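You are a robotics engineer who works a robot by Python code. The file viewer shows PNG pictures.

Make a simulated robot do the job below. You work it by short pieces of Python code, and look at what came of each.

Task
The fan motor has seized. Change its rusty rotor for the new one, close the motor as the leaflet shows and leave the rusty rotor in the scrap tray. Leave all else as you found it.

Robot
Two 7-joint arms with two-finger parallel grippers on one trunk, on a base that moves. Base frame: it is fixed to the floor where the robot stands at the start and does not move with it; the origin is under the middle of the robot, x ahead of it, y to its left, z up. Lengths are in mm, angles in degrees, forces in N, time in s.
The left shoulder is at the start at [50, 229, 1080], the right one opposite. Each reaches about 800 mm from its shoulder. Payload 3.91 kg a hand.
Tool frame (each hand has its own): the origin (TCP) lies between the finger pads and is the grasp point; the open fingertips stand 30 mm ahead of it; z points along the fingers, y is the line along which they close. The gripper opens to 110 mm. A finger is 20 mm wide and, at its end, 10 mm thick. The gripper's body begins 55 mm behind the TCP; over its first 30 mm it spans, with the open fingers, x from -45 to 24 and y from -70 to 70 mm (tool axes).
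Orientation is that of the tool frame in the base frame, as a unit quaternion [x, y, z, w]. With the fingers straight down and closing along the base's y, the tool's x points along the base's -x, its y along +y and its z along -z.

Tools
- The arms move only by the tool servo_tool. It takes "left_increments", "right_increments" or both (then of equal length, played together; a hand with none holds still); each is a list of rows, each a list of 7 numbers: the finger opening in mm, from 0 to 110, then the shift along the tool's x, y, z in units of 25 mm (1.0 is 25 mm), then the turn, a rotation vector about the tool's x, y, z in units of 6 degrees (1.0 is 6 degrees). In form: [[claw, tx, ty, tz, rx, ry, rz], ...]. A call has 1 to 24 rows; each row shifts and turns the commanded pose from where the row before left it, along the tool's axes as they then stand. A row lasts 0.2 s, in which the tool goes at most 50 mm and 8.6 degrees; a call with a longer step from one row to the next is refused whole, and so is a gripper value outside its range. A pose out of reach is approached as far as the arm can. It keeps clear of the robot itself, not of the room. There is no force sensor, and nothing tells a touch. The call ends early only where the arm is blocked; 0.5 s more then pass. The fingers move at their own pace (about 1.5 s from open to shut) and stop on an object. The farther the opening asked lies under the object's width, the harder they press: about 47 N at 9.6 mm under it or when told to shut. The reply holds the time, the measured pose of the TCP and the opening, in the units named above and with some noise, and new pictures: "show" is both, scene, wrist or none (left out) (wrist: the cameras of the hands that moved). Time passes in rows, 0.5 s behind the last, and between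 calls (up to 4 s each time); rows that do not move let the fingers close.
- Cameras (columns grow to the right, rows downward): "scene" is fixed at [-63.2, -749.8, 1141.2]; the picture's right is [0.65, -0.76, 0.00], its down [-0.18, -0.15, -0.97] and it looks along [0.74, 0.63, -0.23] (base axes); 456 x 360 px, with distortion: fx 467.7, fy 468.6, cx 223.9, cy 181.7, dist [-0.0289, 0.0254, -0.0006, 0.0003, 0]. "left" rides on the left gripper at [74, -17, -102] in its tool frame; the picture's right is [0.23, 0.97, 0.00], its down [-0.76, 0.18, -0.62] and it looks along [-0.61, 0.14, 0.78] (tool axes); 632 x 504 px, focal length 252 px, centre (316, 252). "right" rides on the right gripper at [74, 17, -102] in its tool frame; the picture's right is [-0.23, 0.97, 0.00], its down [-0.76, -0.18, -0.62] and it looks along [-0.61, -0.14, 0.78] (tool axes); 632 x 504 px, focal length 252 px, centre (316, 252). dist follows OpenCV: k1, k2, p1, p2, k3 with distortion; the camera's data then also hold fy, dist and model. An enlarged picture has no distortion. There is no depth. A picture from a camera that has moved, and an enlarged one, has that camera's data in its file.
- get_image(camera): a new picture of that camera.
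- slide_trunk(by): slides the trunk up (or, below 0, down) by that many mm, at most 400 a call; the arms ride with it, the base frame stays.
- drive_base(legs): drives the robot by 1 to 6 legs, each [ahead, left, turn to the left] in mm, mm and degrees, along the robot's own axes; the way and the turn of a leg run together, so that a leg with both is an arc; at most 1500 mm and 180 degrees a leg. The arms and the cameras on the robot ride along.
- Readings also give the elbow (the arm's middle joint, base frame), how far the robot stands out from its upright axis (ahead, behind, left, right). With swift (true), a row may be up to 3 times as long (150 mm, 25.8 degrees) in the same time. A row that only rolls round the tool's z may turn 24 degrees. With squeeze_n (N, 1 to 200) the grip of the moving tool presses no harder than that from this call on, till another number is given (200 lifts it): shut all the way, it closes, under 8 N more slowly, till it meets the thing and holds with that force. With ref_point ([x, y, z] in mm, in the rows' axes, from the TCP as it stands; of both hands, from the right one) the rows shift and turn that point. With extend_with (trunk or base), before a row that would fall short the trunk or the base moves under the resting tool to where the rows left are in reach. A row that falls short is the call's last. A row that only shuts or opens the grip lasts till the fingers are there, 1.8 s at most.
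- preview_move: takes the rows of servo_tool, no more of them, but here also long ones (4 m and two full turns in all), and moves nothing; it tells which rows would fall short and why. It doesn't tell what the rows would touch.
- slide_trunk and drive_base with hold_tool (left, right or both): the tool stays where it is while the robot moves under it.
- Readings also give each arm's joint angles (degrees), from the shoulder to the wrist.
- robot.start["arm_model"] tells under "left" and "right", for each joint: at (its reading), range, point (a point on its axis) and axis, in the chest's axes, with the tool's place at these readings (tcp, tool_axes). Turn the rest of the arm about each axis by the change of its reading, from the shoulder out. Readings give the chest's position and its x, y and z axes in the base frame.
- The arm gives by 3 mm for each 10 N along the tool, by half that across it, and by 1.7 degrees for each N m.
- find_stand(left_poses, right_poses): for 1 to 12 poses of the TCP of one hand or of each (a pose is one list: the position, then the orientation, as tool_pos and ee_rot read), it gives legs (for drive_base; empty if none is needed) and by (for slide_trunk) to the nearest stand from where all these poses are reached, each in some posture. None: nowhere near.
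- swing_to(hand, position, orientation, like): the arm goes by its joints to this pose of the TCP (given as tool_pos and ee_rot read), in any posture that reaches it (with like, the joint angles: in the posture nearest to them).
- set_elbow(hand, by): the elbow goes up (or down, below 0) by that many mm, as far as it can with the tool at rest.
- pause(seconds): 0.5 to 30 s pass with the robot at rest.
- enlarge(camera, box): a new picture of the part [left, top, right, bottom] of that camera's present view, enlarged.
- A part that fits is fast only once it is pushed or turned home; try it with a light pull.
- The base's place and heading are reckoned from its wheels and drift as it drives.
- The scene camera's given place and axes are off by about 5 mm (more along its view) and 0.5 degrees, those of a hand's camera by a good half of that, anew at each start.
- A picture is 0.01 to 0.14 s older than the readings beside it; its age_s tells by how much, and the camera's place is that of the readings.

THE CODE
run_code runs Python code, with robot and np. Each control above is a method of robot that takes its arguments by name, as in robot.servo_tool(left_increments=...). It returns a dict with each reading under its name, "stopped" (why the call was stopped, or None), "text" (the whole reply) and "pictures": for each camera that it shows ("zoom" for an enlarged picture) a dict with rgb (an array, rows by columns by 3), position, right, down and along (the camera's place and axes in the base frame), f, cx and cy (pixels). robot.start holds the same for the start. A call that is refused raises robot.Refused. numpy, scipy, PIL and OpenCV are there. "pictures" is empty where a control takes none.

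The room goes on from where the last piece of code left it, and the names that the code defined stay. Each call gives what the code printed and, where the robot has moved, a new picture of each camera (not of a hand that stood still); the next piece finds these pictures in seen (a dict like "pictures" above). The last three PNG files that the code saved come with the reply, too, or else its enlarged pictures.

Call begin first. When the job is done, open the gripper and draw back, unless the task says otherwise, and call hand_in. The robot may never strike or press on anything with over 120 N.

Request:
begin()

```text
The code runs in /workdir/runs/start0.
t: 0.0
left_tool_pos: [411.7, -59.9, 1019.8]
left_ee_rot: [0.0, 1.0, 0.0, 0.0]
left_finger_gap: 110.1
left_joint angles: [89.8, -0.1, -65.6, 83.7, 87.0, -114.3, 83.2]
left_elbow: [360.0, 209.1, 1088.2]
right_tool_pos: [357.3, -391.1, 1072.5]
right_ee_rot: [0.0, 1.0, 0.0, 0.0]
right_finger_gap: 110.1
right_joint angles: [-0.1, 125.4, 10.1, 107.6, 126.5, -87.7, 20.1]
right_elbow: [69.8, -484.1, 1263.0]
trunk travel left (down, up): [-300.0, 203.0]
robot x, y, heading: [3.4, -2.4, 0.0]
stands out: [457.0, 295.0, 295.0, 551.0]
chest position: [0.1, -0.2, 1078.2]
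chest axes: [[1.0, 0.0, 0.0], [0.0, 1.0, 0.0], [0.0, 0.0, 1.0]]
at 0 s; pictures: scene, right, left
```

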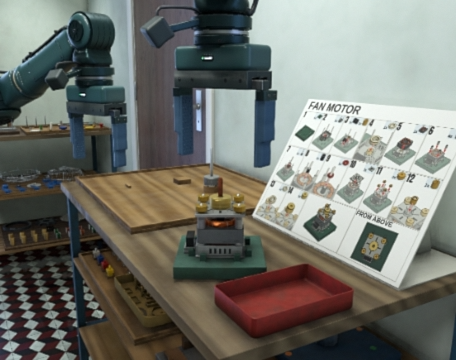

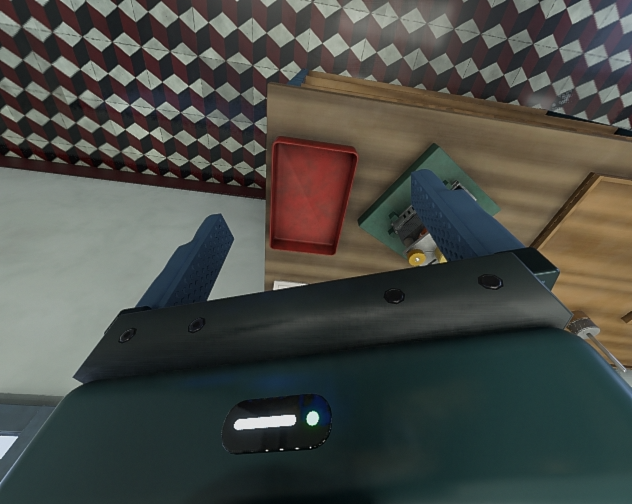

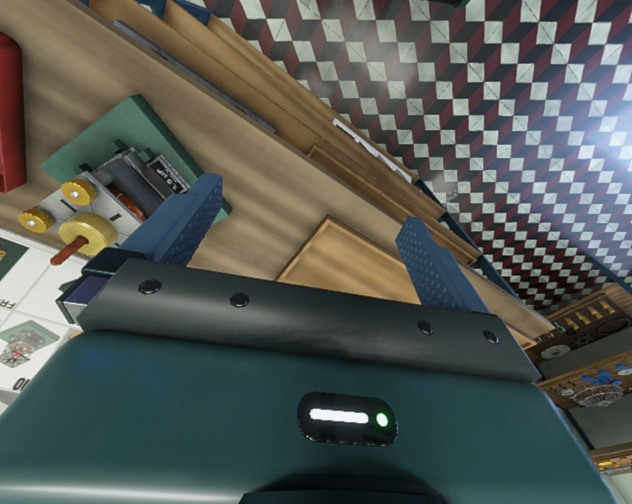

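```python
from PIL import Image
import cv2
print(robot.start.keys())
print(robot.start['arm_model'])
r=robot.enlarge(camera='scene',box=[250,90,456,290])
print(r['text'])
print({k:(v if k!='rgb' else v.shape) for k,v in r['pictures']['zoom'].items()})
r=robot.enlarge(camera='scene',box=[160,160,280,290])
r=robot.enlarge(camera='scene',box=[60,120,270,240])
```

```text
dict_keys(['stopped', 'text', 't', 'left_tool_pos', 'left_ee_rot', 'left_finger_gap', 'left_joint angles', 'left_elbow', 'right_tool_pos', 'right_ee_rot', 'right_finger_gap', 'right_joint angles', 'right_elbow', 'trunk travel left (down, up)', 'robot x, y, heading', 'stands out', 'chest position', 'chest axes', 'pictures', 'arm_model'])
{'left': {'at': [89.84, -0.15, -65.58, 83.74, 86.98, -114.25, 83.21], 'range': [[-66.0, 170.0], [-23.0, 147.0], [-147.0, 147.0], [2.0, 144.0], [-164.0, 164.0], [-115.0, 115.0], [-172.0, 172.0]], 'point': [[50.0, 164.6, 0.0], [50.0, 229.0, 0.0], [143.0, 228.8, -0.3], [360.0, 210.0, 7.4], [390.2, 125.0, 45.9], [412.2, -59.7, 129.6], [412.2, -59.7, 74.6]], 'axis': [[0.0, -1.0, 0.0], [0.0028, 0.0, 1.0], [-1.0, 0.0026, 0.0028], [-0.0037, -0.4135, -0.9105], [-0.1079, 0.9054, -0.4107], [-0.993, -0.1184, 0.0], [0.0, 0.0, 1.0]], 'slides': [False, False, False, False, False, False, False], 'tcp': [412.2, -59.7, -60.4], 'tool_axes': [[-1.0, -0.0001, 0.0], [-0.0001, 1.0, 0.0], [0.0, 0.0, -1.0]]}, 'right': {'at': [-0.08, 125.4, 10.1, 107.63, 126.54, -87.67, 20.12], 'range': [[-66.0, 170.0], [-23.0, 147.0], [-147.0, 147.0], [2.0, 144.0], [-164.0, 164.0], [-115.0, 115.0], [-172.0, 172.0]], 'point': [[50.0, -164.6, 0.0], [50.0, -229.0, 0.0], [50.1, -304.8, 53.9], [70.0, -479.7, 182.4], [166.0, -461.6, 190.4], [357.4, -391.5, 182.1], [357.4, -391.5, 127.1]], 'axis': [[0.0, -1.0, 0.0], [-1.0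, 0.0, 0.0014], [0.0008, -0.8151, 0.5793], [-0.1742, 0.5703, 0.8027], [0.9382, 0.3437, -0.0406], [0.344, -0.939, 0.0], [0.0001, 0.0, -1.0]], 'slides': [False, False, False, False, False, False, False], 'tcp': [357.4, -391.5, -7.9], 'tool_axes': [[-1.0, 0.0, -0.0001], [0.0, 1.0, 0.0], [0.0001, 0.0, -1.0]]}}
1.79 times; it has an f, cx and cy of its own
{'position': array([ -63.2, -749.8, 1141.2]), 'right': array([ 0.6522, -0.7581,  0.    ]), 'down': array([-0.1751, -0.1506, -0.973 ]), 'along': array([ 0.7376,  0.6345, -0.231 ]), 'f': 837.7, 'cx': 34.5, 'cy': 164.6, 'age_s': 0.037, 'rgb': (360, 456, 3)}
at 0 s; pictures: 002_zoom.png, 003_zoom.png, 004_zoom.png
```

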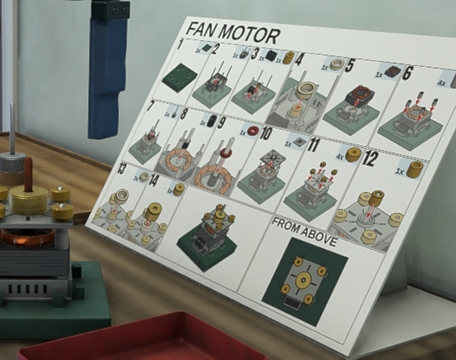

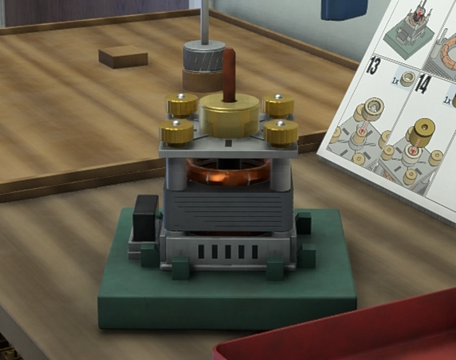

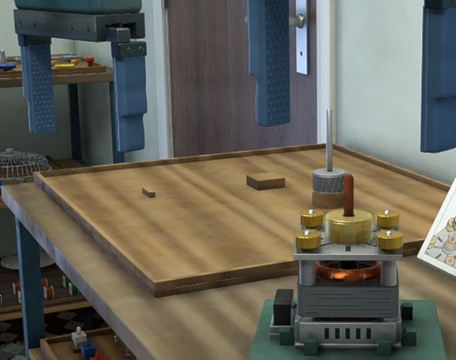

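```python
def zoom(cam,box,name=None,scale=2):
    r=robot.enlarge(camera=cam,box=box)
    p=r['pictures']['zoom']
    if name:
        im=Image.fromarray(p['rgb']); im=im.resize((im.width*scale,im.height*scale),Image.LANCZOS); im.save(name)
    return p
zoom('scene',[285,105,370,170],'a.png')
zoom('scene',[350,110,456,185],'b.png')
zoom('scene',[265,145,350,210],'c.png')
```

```text
at 0 s; pictures: a.png, b.png, c.png
```

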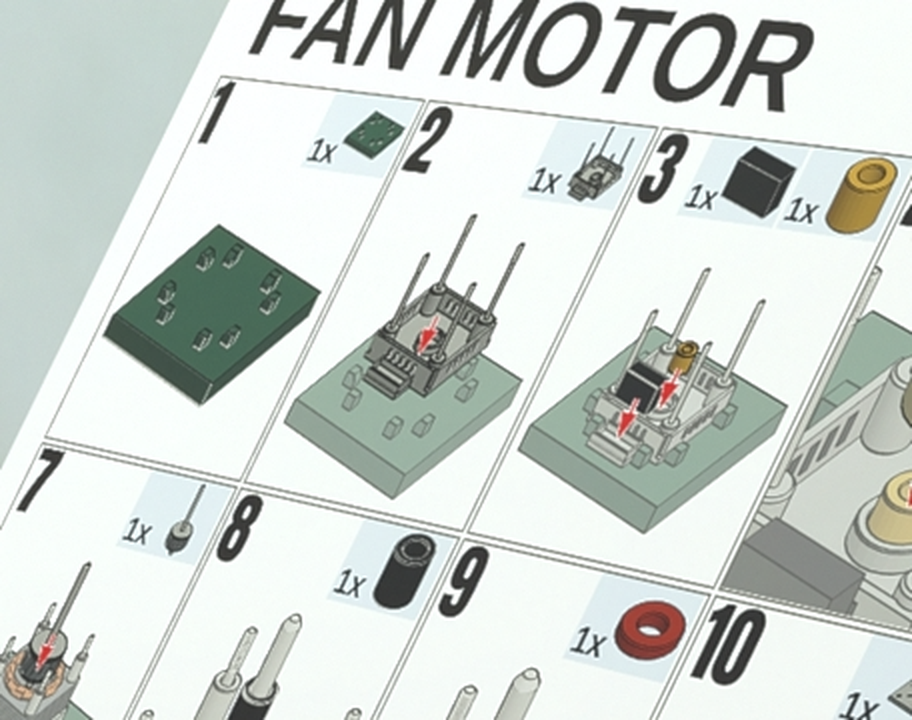

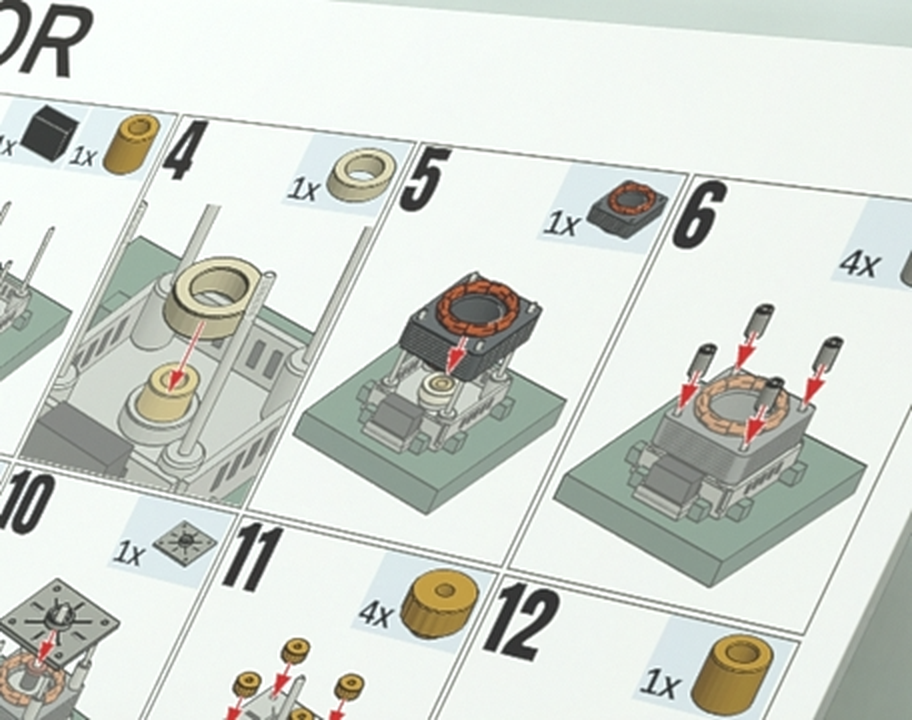

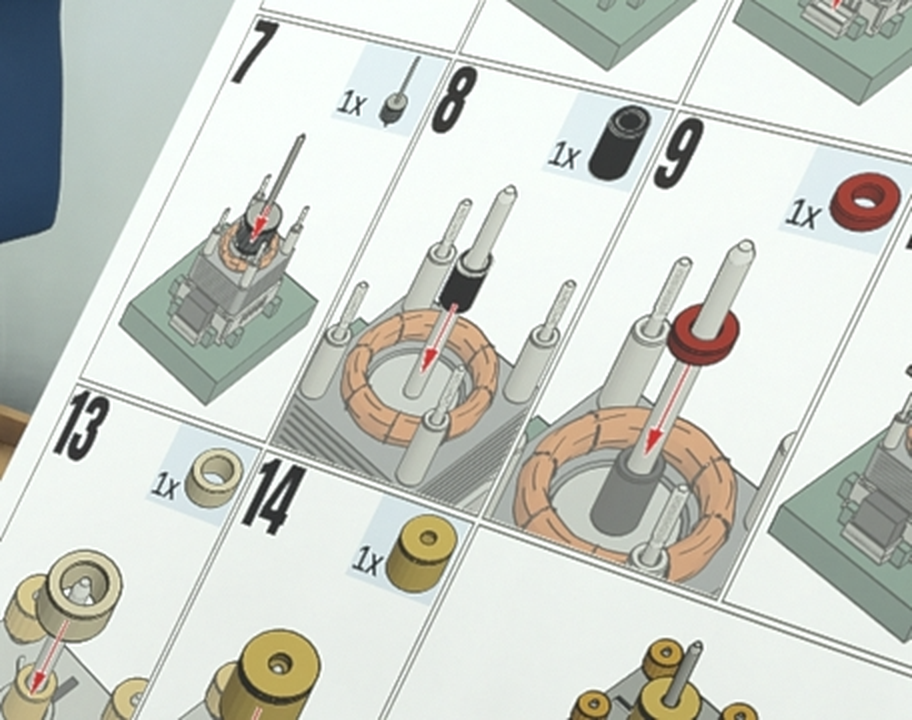

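```python
zoom('scene',[335,155,445,235],'a.png')
zoom('scene',[250,178,345,250],'b.png')
zoom('scene',[335,205,425,285],'c.png')
```

```text
at 0 s; pictures: a.png, b.png, c.png
```

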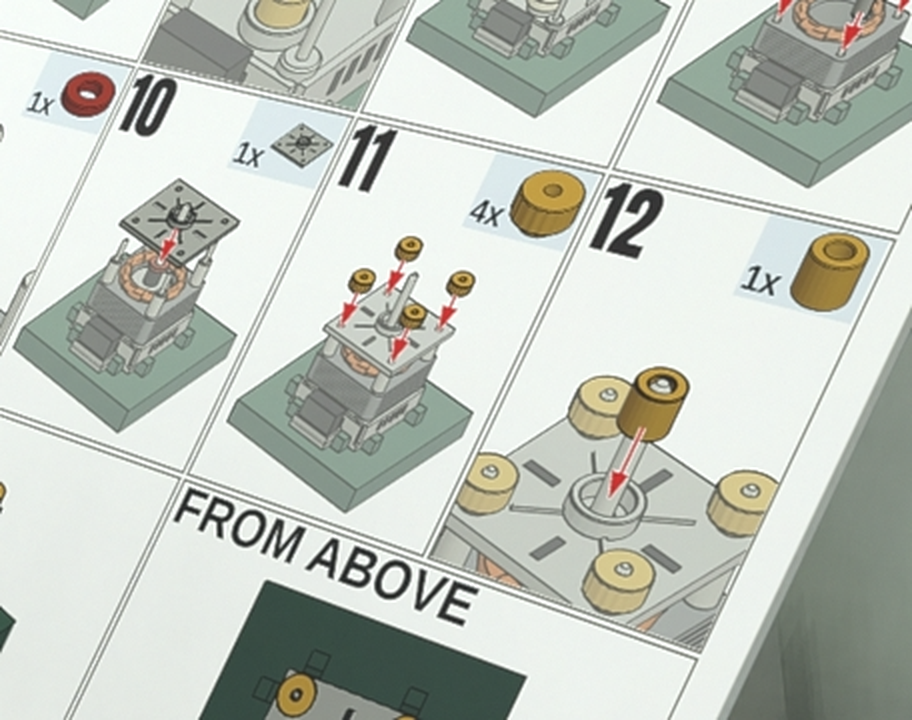

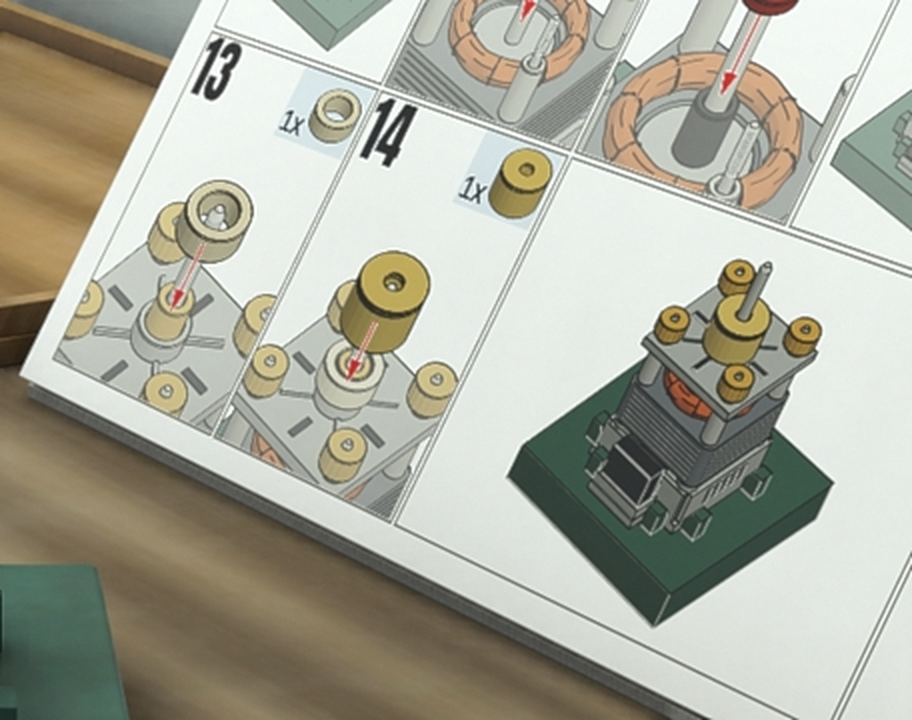

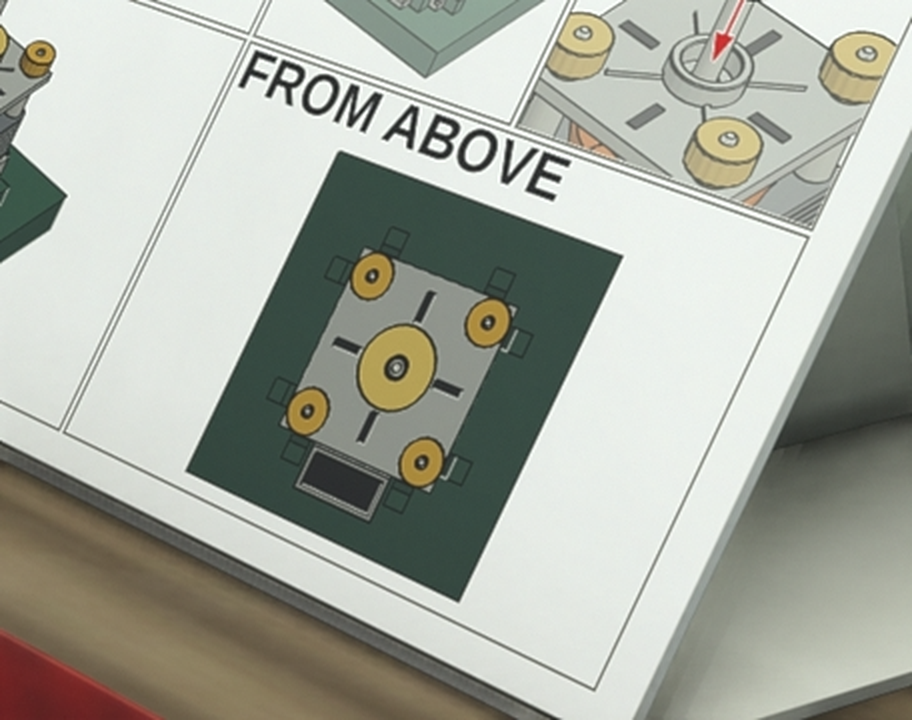

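```python
from scipy.spatial.transform import Rotation as Rot
np.set_printoptions(precision=2,suppress=True,linewidth=150)
def ray(p,u,v):
    x=(u-p['cx'])/p['f']; y=(v-p['cy'])/p.get('fy',p['f'])
    if p.get('dist') is not None:
        K=np.array([[p['f'],0,p['cx']],[0,p.get('fy',p['f']),p['cy']],[0,0,1]])
        x,y=cv2.undistortPoints(np.array([[[u,v]]],float),K,np.array(p['dist'],float))[0,0]
    d=np.array(p['along'])+x*np.array(p['right'])+y*np.array(p['down'])
    return np.array(p['position'],float),d/np.linalg.norm(d)
def tri(*rays):
    A=np.zeros((3,3));b=np.zeros(3)
    for o,d in rays:
        M=np.eye(3)-np.outer(d,d);A+=M;b+=M@o
    X=np.linalg.solve(A,b)
    return X,[round(float(np.linalg.norm(np.cross(X-o,d))),2) for o,d in rays]
def onz(p,u,v,z):
    o,d=ray(p,u,v); return o+d*(z-o[2])/d[2]
def proj(p,X):
    q=np.asarray(X,float)-np.array(p['position']); z=q@np.array(p['along'])
    x=q@np.array(p['right'])/z; y=q@np.array(p['down'])/z
    if p.get('dist') is not None:
        k1,k2,p1,p2,k3=p['dist']; r2=x*x+y*y; s=1+k1*r2+k2*r2*r2+k3*r2**3
        x,y=x*s+2*p1*x*y+p2*(r2+2*x*x), y*s+p1*(r2+2*y*y)+2*p2*x*y
    return np.stack([p['cx']+p['f']*x,p['cy']+p.get('fy',p['f'])*y],-1)
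P=robot.start['pictures']
for k in P: print(k,{a:b for a,b in P[k].items() if a!='rgb'})
S,L,R=P['scene'],P['left'],P['right']
print('shaft top',tri(ray(S,220.5,173),ray(L,55,261)))
print('base corner near robot',tri(ray(L,139,96),ray(R,435,144)))
print('base corner -y',tri(ray(L,42,165),ray(R,358,220),ray(S,266,267)))
zoom('scene',[185,165,255,235],'a.png')
zoom('left',[0,120,200,280],'b.png')
zoom('scene',[180,125,250,205],'c.png')
```

```text
scene {'position': array([ -63.2, -749.8, 1141.2]), 'right': array([ 0.65, -0.76,  0.  ]), 'down': array([-0.18, -0.15, -0.97]), 'along': array([ 0.74,  0.63, -0.23]), 'f': 467.7, 'cx': 223.9, 'cy': 181.7, 'fy': 468.6, 'dist': array([-0.03,  0.03, -0.  ,  0.  ,  0.  ]), 'model': 'radial', 'age_s': 0.037}
right {'position': array([ 283.8, -375.5, 1173. ]), 'right': array([0.23, 0.97, 0.  ]), 'down': array([ 0.76, -0.18,  0.62]), 'along': array([ 0.61, -0.14, -0.78]), 'f': 251.5, 'cx': 316.0, 'cy': 252.0, 'age_s': 0.034}
left {'position': array([ 339.2,  -77.2, 1123.1]), 'right': array([-0.23,  0.97,  0.  ]), 'down': array([0.76, 0.18, 0.62]), 'along': array([ 0.61,  0.14, -0.78]), 'f': 251.5, 'cx': 316.0, 'cy': 252.0, 'age_s': 0.038}
shaft top (array([ 510.76, -247.82,  974.05]), [1.14, 1.14])
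base corner near robot (array([ 413.03, -244.23,  824.61]), [0.59, 0.59])
base corner -y (array([ 500.62, -355.34,  839.83]), [4.88, 5.22, 2.48])
at 0 s; pictures: a.png, b.png, c.png
```

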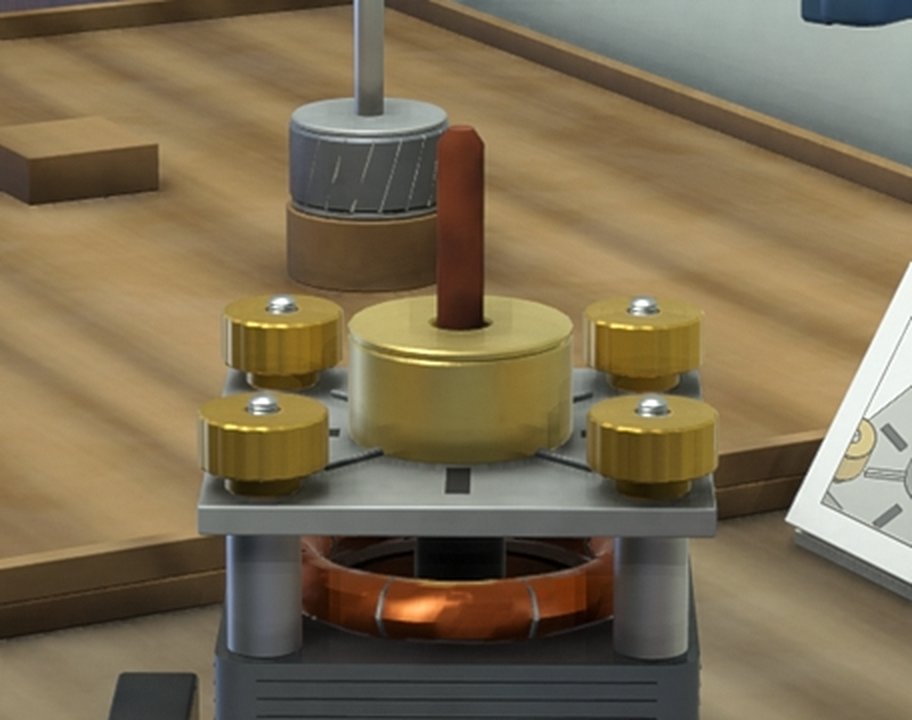

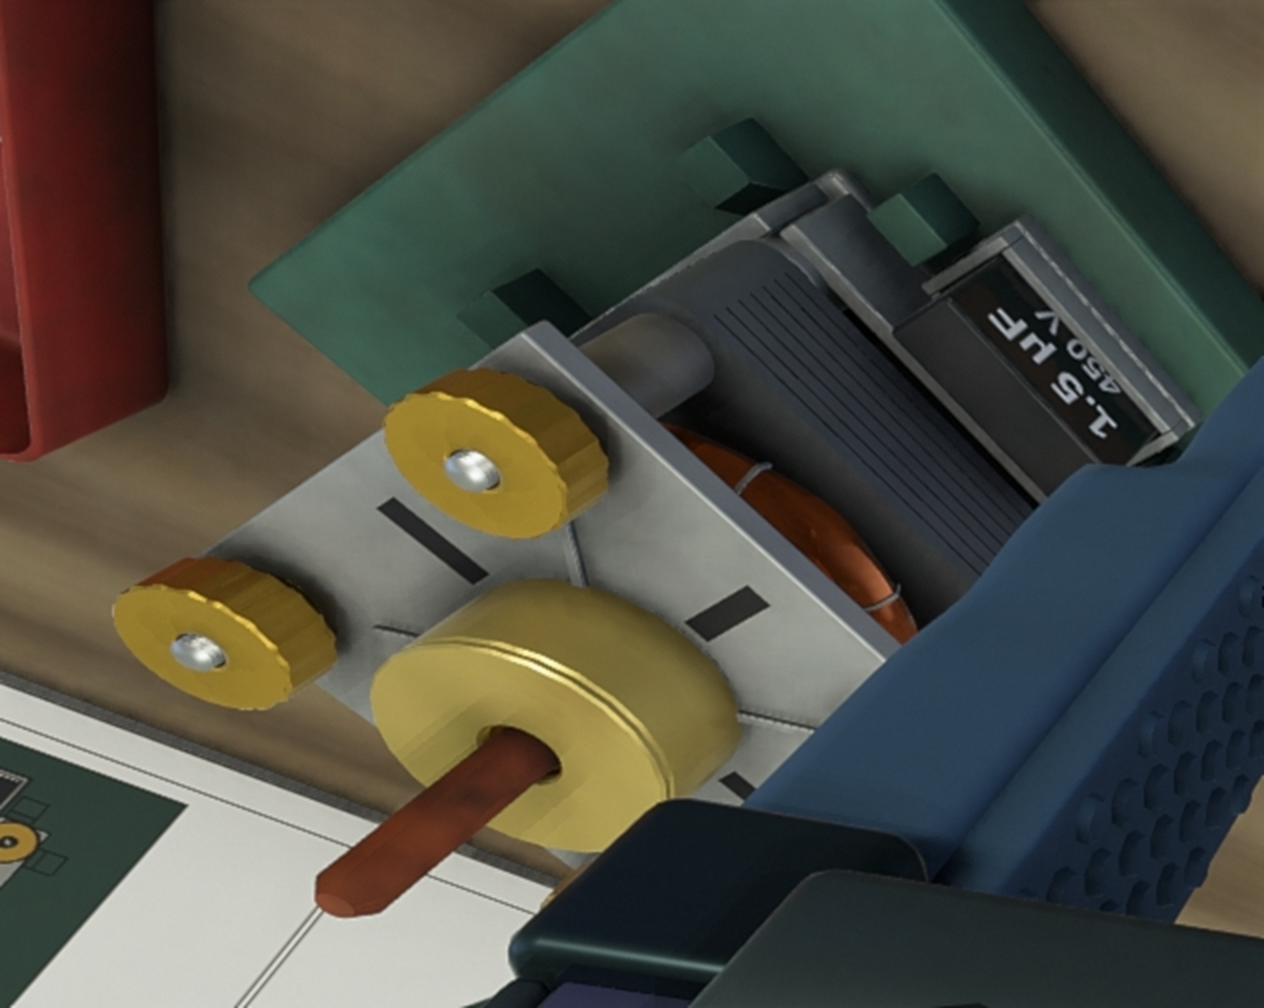

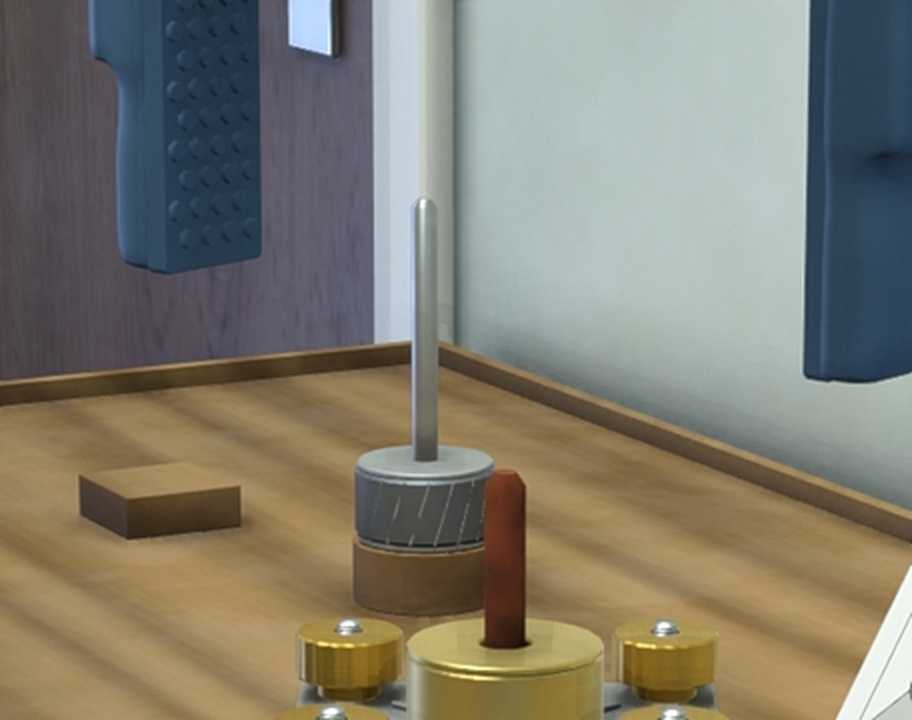

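```python
ST=dict(robot.start)
GAP={'left':110.,'right':110.}
def upd(r):
    for k,v in r.items():
        if k not in('pictures','text'): ST[k]=v
    if r.get('stopped'): print('STOPPED:',r['stopped'])
    return r
def pose(h):
    return np.array(ST[h+'_tool_pos'],float),Rot.from_quat(ST[h+'_ee_rot'])
D0=Rot.from_quat([0,1,0,0])
def down(yaw=0,tilt=0):
    # tilt: turn about tool y
    return Rot.from_euler('z',yaw,degrees=True)*D0*Rot.from_euler('y',tilt,degrees=True)
def mkrows(p0,R0,p1,R1,gap,step=30,astep=8.0):
    rv=(R0.inv()*R1).as_rotvec(degrees=True)
    n=int(max(1,np.ceil(np.linalg.norm(p1-p0)/step),np.ceil(np.linalg.norm(rv)/astep)))
    rows=[]
    for i in range(n):
        Ri=R0*Rot.from_rotvec(rv*i/n,degrees=True)
        d=Ri.inv().apply((p1-p0)/n)
        rows.append([float(gap),*(d/25),*(rv/n/6)])
    return [[float(x) for x in r] for r in rows]
def play(h,rows,**kw):
    r=None
    for i in range(0,len(rows),24):
        r=upd(robot.servo_tool(**{h+'_increments':rows[i:i+24]},**kw))
        if r.get('stopped'): break
    return r
def yawof(R):
    y=R.apply([0,1,0]); return np.degrees(np.arctan2(-y[0],y[1]))
def status(h):
    p,R=pose(h); z=R.apply([0,0,1])
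    print(h,'pos',p,'yaw %.1f'%yawof(R),'z',np.round(z,3).tolist(),'gap',ST[h+'_finger_gap'],'q',ST[h+'_joint angles'],'t',ST['t'])
def move(h,p=None,R=None,gap=None,step=30,astep=8.0,quiet=False,**kw):
    p0,R0=pose(h)
    p=p0 if p is None else np.array(p,float); R=R0 if R is None else R
    if gap is not None: GAP[h]=gap
    r=play(h,mkrows(p0,R0,p,R,GAP[h],step,astep),**kw)
    if not quiet: status(h)
    return r
def prev(h,p,R,step=30):
    p0,R0=pose(h)
    rv=(R0.inv()*R).as_rotvec(degrees=True)
    rows=mkrows(p0,R0,np.array(p,float),R,GAP[h],max(step,np.linalg.norm(np.array(p)-p0)/20),max(8,np.linalg.norm(rv)/20))
    print(robot.preview_move(**{h+'_increments':rows})['text'])
prev('left',[480,60,1130],down(0))
r=move('left',[411,-20,1130],down(0))
print(r['text'])
r=move('left',[500,80,1130],down(0))
```

```text
every row is in reach
left pos [ 410.8  -18.3 1132.4] yaw -0.0 z [0.0, -0.002, -1.0] gap 110.1 q [114.9, 7.6, -77.5, 77.6, 112.1, -109.5, 76.7] t 1.3
t: 1.3
left_tool_pos: [410.8, -18.3, 1132.4]
left_ee_rot: [0.0, 1.0, -0.001, 0.0]
left_finger_gap: 110.1
left_joint angles: [114.9, 7.6, -77.5, 77.6, 112.1, -109.5, 76.7]
left_elbow: [331.3, 252.3, 1213.9]
right_tool_pos: [357.4, -391.1, 1072.5]
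right_ee_rot: [0.0, 1.0, 0.0, 0.0]
right_finger_gap: 110.1
right_joint angles: [-0.1, 125.4, 10.0, 107.7, 126.5, -87.6, 20.2]
right_elbow: [69.5, -480.5, 1262.0]
left joints allow a turn about the tool's z of: [250.0, -100.0]
trunk travel left (down, up): [-300.0, 203.0]
robot x, y, heading: [3.4, -2.4, 0.0]
stands out: [457.0, 295.0, 315.0, 552.0]
chest position: [-0.6, -0.5, 1080.4]
chest axes: [[1.0, 0.0, -0.0001], [0.0, 1.0, 0.0], [0.0001, 0.0, 1.0]]
left pos [ 502.7   79.7 1127.6] yaw -0.0 z [0.0, 0.0, -1.0] gap 110.1 q [118.9, 16.2, -92.1, 66.2, 113.6, -106.3, 52.9] t 2.9
at 3 s; pictures: scene, left
```

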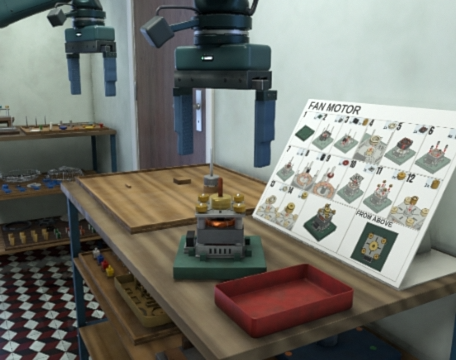

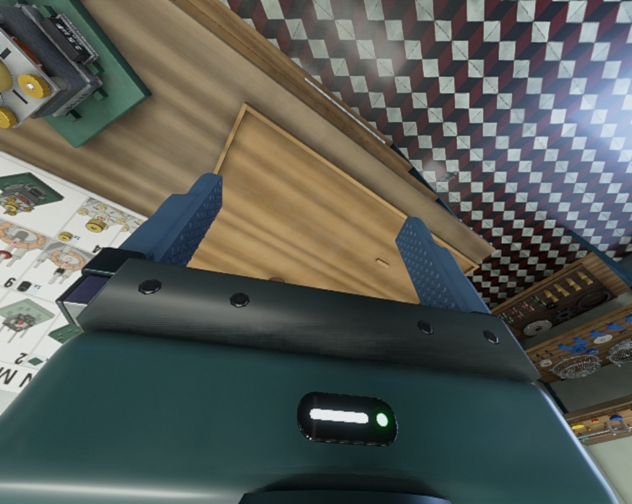

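```python
for i in range(3):
    r=upd(robot.pause(seconds=0.5)); status('left'); print(ST['chest position'])
A1=robot.get_image(camera='left')['pictures']['left']
r=move('left',[640,80,1130],down(0)); print(ST['chest position'])
for i in range(2):
    r=upd(robot.pause(seconds=0.5)); status('left'); print(ST['chest position'])
A2=robot.get_image(camera='left')['pictures']['left']
```

```text
left pos [ 502.2   79.8 1127.6] yaw -0.0 z [0.0, 0.0, -1.0] gap 110.1 q [118.9, 16.3, -92.1, 66.3, 113.6, -106.4, 53.0] t 3.4
[-0.5, 1.0, 1079.9]
left pos [ 502.2   79.9 1127.7] yaw -0.0 z [0.0, 0.0, -1.0] gap 110.1 q [118.9, 16.3, -92.1, 66.3, 113.6, -106.4, 53.0] t 3.9
[-0.5, 1.0, 1079.9]
left pos [ 502.2   79.9 1127.7] yaw -0.0 z [0.0, 0.0, -1.0] gap 110.1 q [118.9, 16.3, -92.1, 66.3, 113.6, -106.4, 53.0] t 4.4
[-0.5, 1.0, 1079.9]
left pos [ 592.6   79.3 1128.7] yaw -0.0 z [0.002, -0.002, -1.0] gap 110.1 q [114.2, -8.9, -95.5, 10.7, 103.9, -111.7, 21.1] t 5.9
[-0.5, 0.9, 1079.9]
left pos [ 592.6   79.3 1128.4] yaw -0.0 z [0.0, 0.0, -1.0] gap 110.1 q [114.2, -8.9, -95.5, 10.7, 103.9, -111.7, 21.1] t 6.4
[-0.5, 1.0, 1079.9]
left pos [ 592.6   79.2 1128.4] yaw -0.0 z [0.0, 0.0, -1.0] gap 110.1 q [114.2, -8.9, -95.5, 10.7, 103.9, -111.7, 21.2] t 6.9
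[-0.5, 1.0, 1079.9]
at 7 s; pictures: scene, left
```

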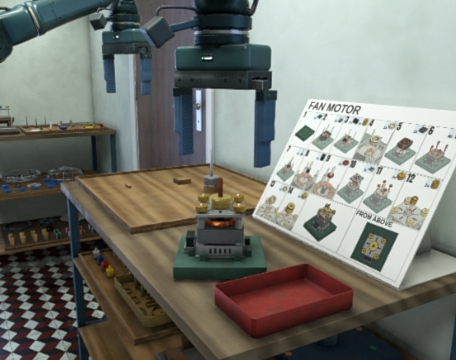

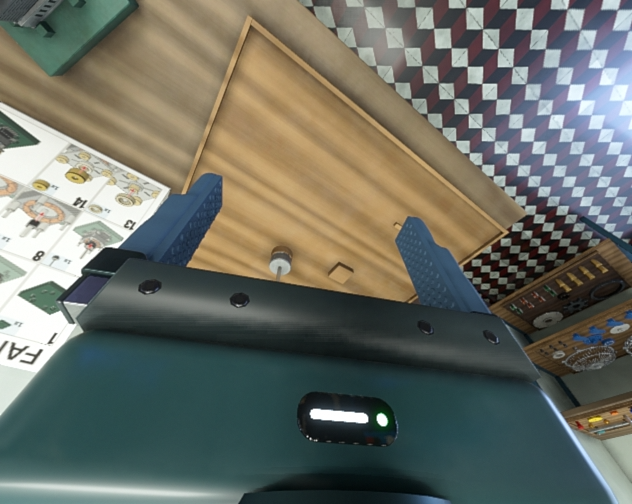

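```python
print(r['text'])
z1=zoom('left',[250,200,420,300],'a.png',scale=1)
print('rotor body top',tri(ray(A2,280,266),ray(S,212.5,177)))
print('block',tri(ray(A2,342,274),ray(S,182,179.5)))
print('small',tri(ray(A2,397,227),ray(S,128,186),ray(A1,382,262)))
print('tray corner near',tri(ray(A2,249,15),ray(A1,245,103),ray(S,131,228),ray(L,327,215)))
print('tray corner left',tri(ray(A2,508,231),ray(A1,481,267),ray(S,76,177)))
print('table corner left',tri(ray(A2,526,212),ray(A1,496,250),ray(S,61,182)))
for n,uv in dict(a=(274,138),b=(357,148),c=(337,254),d=(270,250)).items(): print(n,onz(R,*uv,835))
print('red tray',tri(ray(R,275,138),ray(S,250,320)),tri(ray(R,357,148),ray(S,214,285)),tri(ray(R,337,254),ray(S,305,264)),tri(ray(R,270,250),ray(S,354,290)))
print('table corner',tri(ray(R,268,83),ray(S,250,368)))
```

```text
t: 6.9
left_tool_pos: [592.6, 79.2, 1128.4]
left_ee_rot: [0.0, 1.0, 0.0, 0.0]
left_finger_gap: 110.1
left_joint angles: [114.2, -8.9, -95.5, 10.7, 103.9, -111.7, 21.2]
left_elbow: [325.3, 161.9, 1202.8]
right_tool_pos: [357.3, -391.1, 1072.5]
right_ee_rot: [0.0, 1.0, 0.0, 0.0]
right_finger_gap: 110.1
right_joint angles: [-0.1, 125.4, 10.1, 107.6, 126.6, -87.7, 20.1]
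right_elbow: [70.5, -479.5, 1262.0]
trunk travel left (down, up): [-300.0, 203.0]
robot x, y, heading: [3.4, -2.4, 0.0]
stands out: [638.0, 295.0, 295.0, 551.0]
chest position: [-0.5, 1.0, 1079.9]
chest axes: [[1.0, 0.0, 0.0], [0.0, 1.0, 0.0], [0.0, 0.0, 1.0]]
rotor body top (array([847.85,  69.27, 866.23]), [4.71, 4.71])
block (array([866.45, 203.32, 836.  ]), [6.41, 6.41])
small (array([731.31, 274.11, 829.9 ]), [8.82, 10.5, 2.29])
tray corner near (array([503.08, -21.17, 829.5 ]), [3.2, 2.82, 6.22, 3.39])
tray corner left (array([697.35, 487.34, 827.13]), [5.41, 3.39, 7.64])
table corner left (array([656.62, 502.39, 815.61]), [5.99, 3.54, 9.23])
a [ 354.78 -446.48  835.  ]
b [ 390.74 -346.02  835.  ]
c [ 558.62 -402.38  835.  ]
d [ 523.9  -512.22  835.  ]
red tray (array([ 350.06, -440.45,  846.84]), [3.31, 3.31]) (array([ 385.38, -346.74,  849.81]), [0.87, 0.87]) (array([ 546.36, -399.23,  845.32]), [3.71, 3.71]) (array([ 508.14, -502.01,  849.37]), [5.52, 5.52])
table corner (array([ 309.61, -450.43,  802.3 ]), [14.44, 14.44])
at 7 s; pictures: a.png
```

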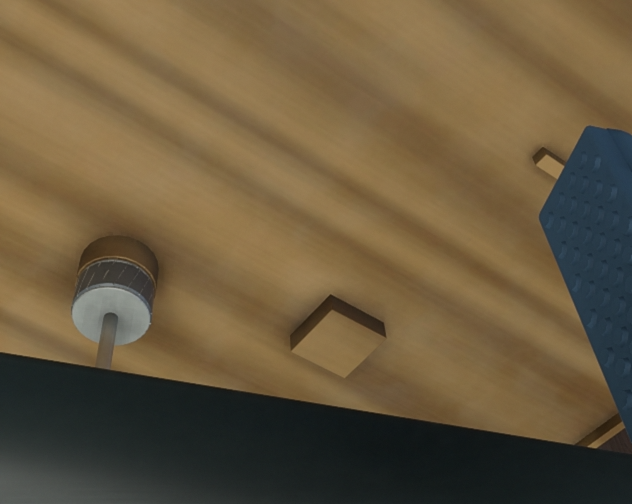

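```python
import time
U=np.array([np.cos(np.radians(20)),-np.sin(np.radians(20)),0]); V=np.array([np.sin(np.radians(20)),np.cos(np.radians(20)),0])
def uv(X): return np.array([X@U,X@V,X[2]])
def xy(u,v,z): return u*U+v*V+np.array([0,0,z])
for p,q in [(R,(268,83)),(R,(631,139)),(L,(50,0)),(A1,(496,250)),(A2,(526,212)),(A2,(297,0))]:
    print(onz(p,*q,815),uv(onz(p,*q,815)))
print('leaflet bl',uv(onz(S,253,217,818)),'br',uv(onz(S,399,289,818)), uv(onz(A2,170,189,820)))
X,e=tri(ray(S,303,97),ray(A2,60,375));print(uv(X),e)
for leg in ([0]):
    pass
print(robot.find_stand(right_poses=[[*xy(565,-58,960),*down(-20).as_quat()],[*xy(560,300,850),*down(-20).as_quat()],[*xy(565,-244,900),*down(-20).as_quat()]])['text'])
```

```text
[ 299.18 -437.46  815.  ] [ 430.76 -308.76  815.  ]
[469.12  14.87 815.  ] [435.74 174.42 815.  ]
[ 356.77 -310.98  815.  ] [ 441.62 -170.2   815.  ]
[660.39 502.01 815.  ] [448.87 697.6  815.  ]
[660.57 497.41 815.  ] [450.61 693.35 815.  ]
[479.81  28.71 815.  ] [441.06 191.08 815.  ]
leaflet bl [751.29 126.47 818.  ] br [ 749.81 -287.1   818.  ] [764.05 124.86 820.  ]
[ 895.85  142.94 1083.25] [1.68, 1.68]
legs: [[150.0, 75.0, 0.0]]
by: 0.0
at 7 s; pictures: scene
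```

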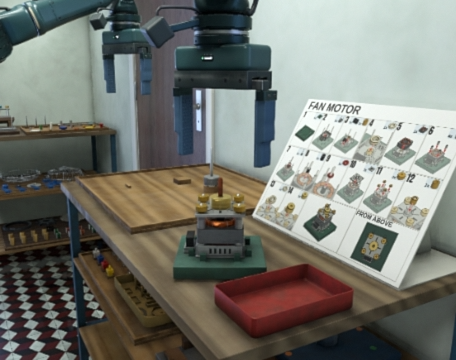

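```python
U=np.array([np.cos(np.radians(21)),-np.sin(np.radians(21)),0]); V=np.array([np.sin(np.radians(21)),np.cos(np.radians(21)),0])
move('left',[430,150,1100],down(0))
r=upd(robot.drive_base(legs=[[0,0,-21],[0,180,0],[85,0,0]]))
print(r['text'])
```

```text
left pos [ 428.3  150.7 1102.4] yaw 0.1 z [0.002, 0.0, -1.0] gap 110.1 q [119.3, 36.4, -89.9, 95.0, 115.5, -104.7, 62.1] t 8.9
t: 13.2
left_tool_pos: [597.5, 124.2, 1101.6]
left_ee_rot: [0.183, 0.983, 0.0, 0.0]
left_finger_gap: 110.1
left_joint angles: [119.3, 36.2, -89.9, 94.7, 115.5, -104.8, 61.9]
left_elbow: [542.9, 406.0, 1207.1]
right_tool_pos: [335.9, -355.8, 1072.7]
right_ee_rot: [0.182, 0.983, 0.0, 0.0]
right_finger_gap: 110.1
right_joint angles: [-0.1, 125.5, 10.2, 107.5, 126.6, -87.8, 20.1]
right_elbow: [33.4, -333.0, 1263.4]
trunk travel left (down, up): [-299.0, 204.0]
robot x, y, heading: [140.2, 139.0, -21.0]
stands out: [476.0, 295.0, 457.0, 551.0]
chest position: [140.7, 136.7, 1078.6]
chest axes: [[0.9334, -0.3588, -0.0004], [0.3588, 0.9334, 0.0], [0.0004, -0.0001, 1.0]]
at 13 s; pictures: scene, right, left
```

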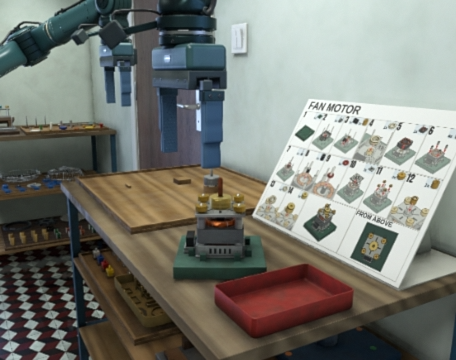

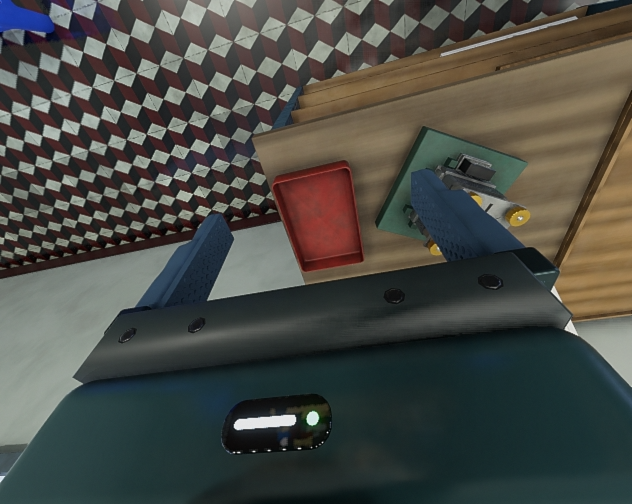

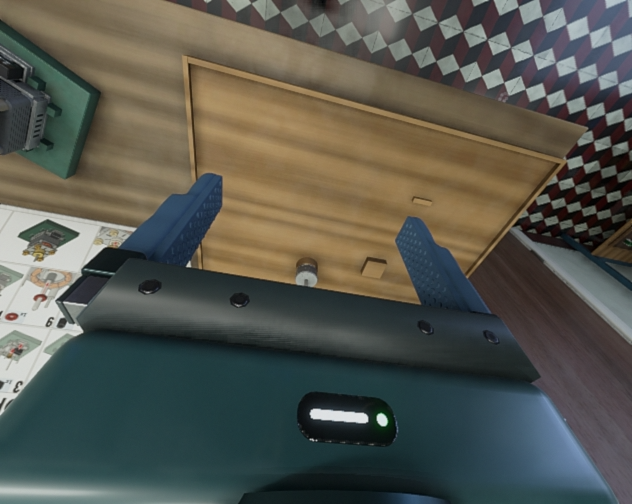

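```python
prev('right',[511,-248,1060],down(-21))
r=move('right',[511,-248,1060],down(-21))
r=move('right',[511,-248,1040],down(-21))
print(r['text'])
p=zoom('right',[220,120,420,280],'a.png')
```

```text
every row is in reach
right pos [ 509.4 -247.5 1059.9] yaw -21.1 z [-0.002, -0.002, -1.0] gap 110.1 q [-44.4, 142.7, 53.7, 88.7, 124.8, -87.0, 38.9] t 15.1
right pos [ 510.3 -249.6 1039.4] yaw -21.1 z [0.0, 0.0, -1.0] gap 110.1 q [-45.7, 142.2, 52.6, 90.4, 123.6, -84.3, 39.5] t 15.9
t: 15.9
left_tool_pos: [597.6, 124.3, 1101.8]
left_ee_rot: [0.183, 0.983, 0.0, 0.0]
left_finger_gap: 110.1
left_joint angles: [119.3, 36.2, -89.9, 94.7, 115.6, -104.9, 61.9]
left_elbow: [541.1, 406.1, 1205.7]
right_tool_pos: [510.3, -249.6, 1039.4]
right_ee_rot: [0.183, 0.983, 0.0, 0.0]
right_finger_gap: 110.1
right_joint angles: [-45.7, 142.2, 52.6, 90.4, 123.6, -84.3, 39.5]
right_elbow: [222.4, -330.1, 1248.5]
right joints allow a turn about the tool's z of: [130.0, -210.0]
trunk travel left (down, up): [-299.0, 204.0]
robot x, y, heading: [140.6, 138.9, -21.0]
stands out: [531.0, 295.0, 457.0, 481.0]
chest position: [140.7, 136.8, 1078.4]
chest axes: [[0.9334, -0.3588, 0.0001], [0.3588, 0.9334, 0.0], [-0.0001, 0.0001, 1.0]]
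at 16 s; pictures: scene, right, a.png
```

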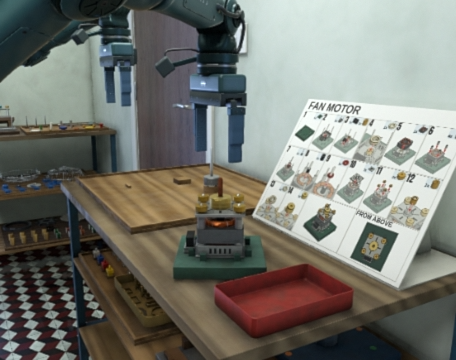

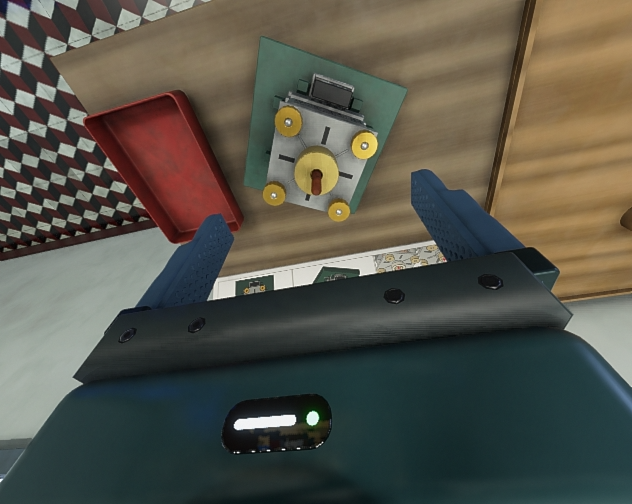

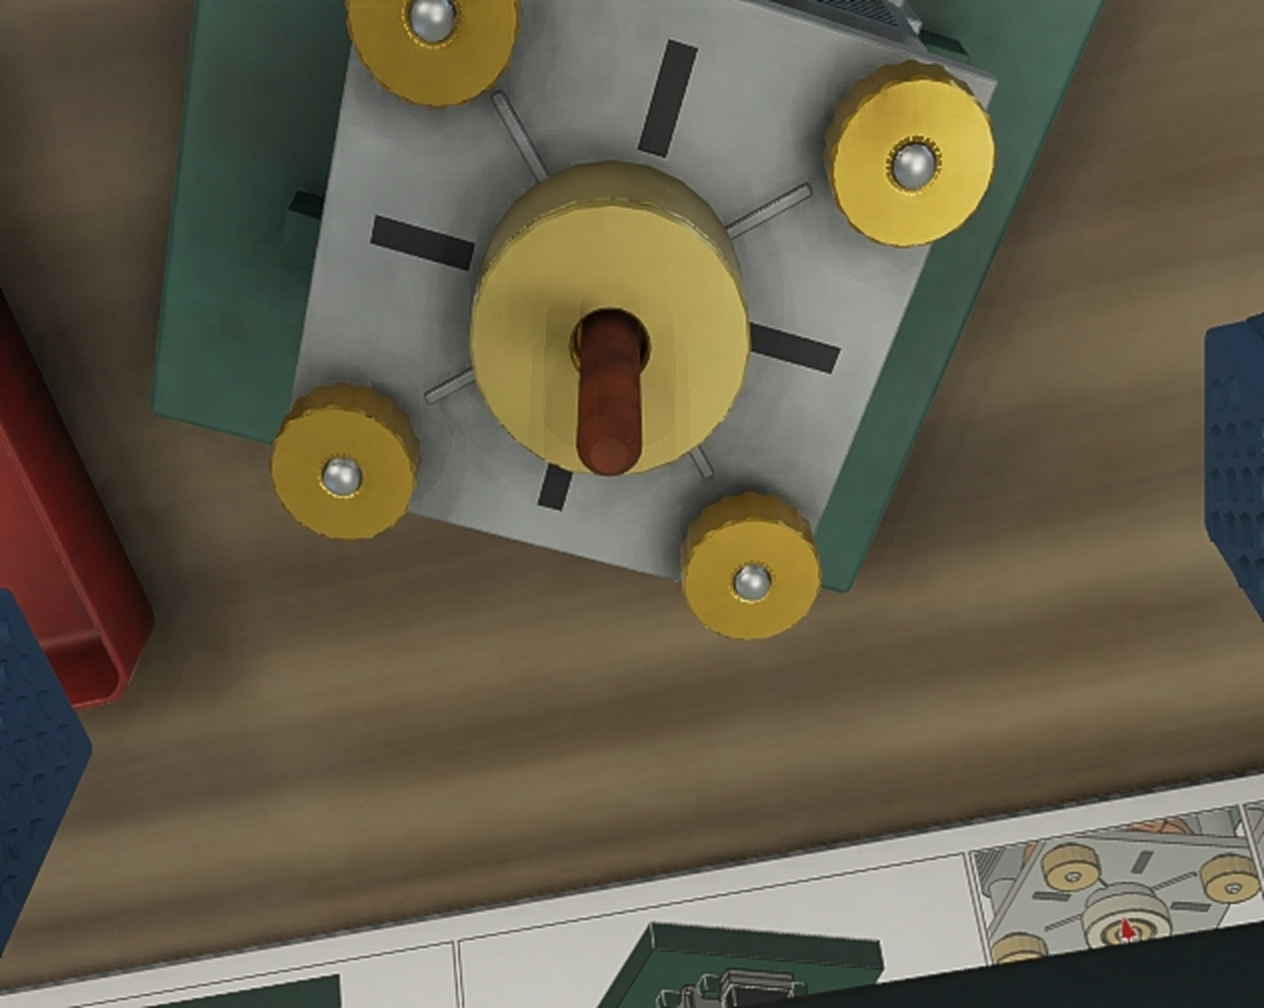

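```python
def rel(h,d,**kw):
    p0,R0=pose(h); dd=R0.inv().apply(d)/25
    upd(robot.servo_tool(**{h+'_increments':[[GAP[h],*map(float,dd),0,0,0]]},**kw)); p1,_=pose(h)
    print('cmd',d,'got',p1-p0,'at',p1,'chest',ST['chest position'],'elb',ST[h+'_elbow'])
for d in ([0,0,0],[0,0,0],[0,0,0],[0.7,1.6,0.6],[0,0,0],[1,0,0],[-1,0,0],[0,1,0],[0,-1,0],[0,0,1],[0,0,-1],[0.3,0,0],[0.3,0,0],[0,0,10],[0,0,0],[0,0,-10],[0,0,0]):
    rel('right',d)
upd(robot.pause(seconds=1));status('right')
```

```text
cmd [0, 0, 0] got [ 0.   0.1 -0.1] at [ 510.3 -249.5 1039.3] chest [140.8, 136.7, 1078.4] elb [222.4, -330.1, 1248.5]
cmd [0, 0, 0] got [ 0.  -0.1  0. ] at [ 510.3 -249.6 1039.3] chest [140.8, 136.7, 1078.4] elb [222.4, -330.1, 1248.5]
cmd [0, 0, 0] got [0. 0. 0.] at [ 510.3 -249.6 1039.3] chest [140.8, 136.7, 1078.4] elb [222.4, -330.1, 1248.5]
cmd [0.7, 1.6, 0.6] got [2.  2.2 2. ] at [ 512.3 -247.4 1041.3] chest [140.9, 136.7, 1078.4] elb [223.5, -328.6, 1246.9]
cmd [0, 0, 0] got [ 0.   0.  -0.1] at [ 512.3 -247.4 1041.2] chest [140.8, 136.7, 1078.4] elb [223.5, -328.6, 1246.9]
cmd [1, 0, 0] got [ 1.1 -0.4 -2.4] at [ 513.4 -247.8 1038.8] chest [140.8, 136.7, 1078.3] elb [226.4, -327.0, 1248.4]
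cmd [-1, 0, 0] got [-1.8  1.1  0.6] at [ 511.6 -246.7 1039.4] chest [140.7, 136.7, 1078.4] elb [222.6, -323.7, 1246.6]
cmd [0, 1, 0] got [-0.5 -0.3  0.4] at [ 511.1 -247.  1039.8] chest [140.8, 136.7, 1078.4] elb [224.8, -323.4, 1248.2]
cmd [0, -1, 0] got [ 1.1 -0.7  0.5] at [ 512.2 -247.7 1040.3] chest [140.8, 136.7, 1078.4] elb [221.0, -325.3, 1250.9]
cmd [0, 0, 1] got [0.1 0.6 0.6] at [ 512.3 -247.1 1040.9] chest [140.8, 136.7, 1078.4] elb [221.0, -325.3, 1250.9]
cmd [0, 0, -1] got [1.  0.  0.4] at [ 513.3 -247.1 1041.3] chest [140.8, 136.7, 1078.3] elb [221.0, -325.3, 1250.9]
cmd [0.3, 0, 0] got [-0.1 -0.1 -0.2] at [ 513.2 -247.2 1041.1] chest [140.8, 136.7, 1078.4] elb [221.0, -325.3, 1250.9]
cmd [0.3, 0, 0] got [ 1.3 -0.7 -2.4] at [ 514.5 -247.9 1038.7] chest [140.9, 136.7, 1078.3] elb [224.2, -325.6, 1248.2]
cmd [0, 0, 10] got [-0.9  0.6 10.7] at [ 513.6 -247.3 1049.4] chest [140.8, 136.7, 1078.3] elb [225.3, -322.5, 1253.7]
cmd [0, 0, 0] got [-0.1 -0.2  0. ] at [ 513.5 -247.5 1049.4] chest [140.8, 136.7, 1078.4] elb [225.3, -322.5, 1253.7]
cmd [0, 0, -10] got [-0.2 -0.7 -9.1] at [ 513.3 -248.2 1040.3] chest [140.8, 136.7, 1078.4] elb [225.2, -324.6, 1247.0]
cmd [0, 0, 0] got [ 0.2  0.4 -0.3] at [ 513.5 -247.8 1040. ] chest [140.8, 136.7, 1078.4] elb [225.2, -324.6, 1247.0]
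right pos [ 513.5 -247.7 1040.1] yaw -20.9 z [0.0, 0.0, -1.0] gap 110.1 q [-45.8, 142.8, 52.6, 89.8, 123.9, -84.3, 39.3] t 24.4
at 24 s; pictures: scene
```

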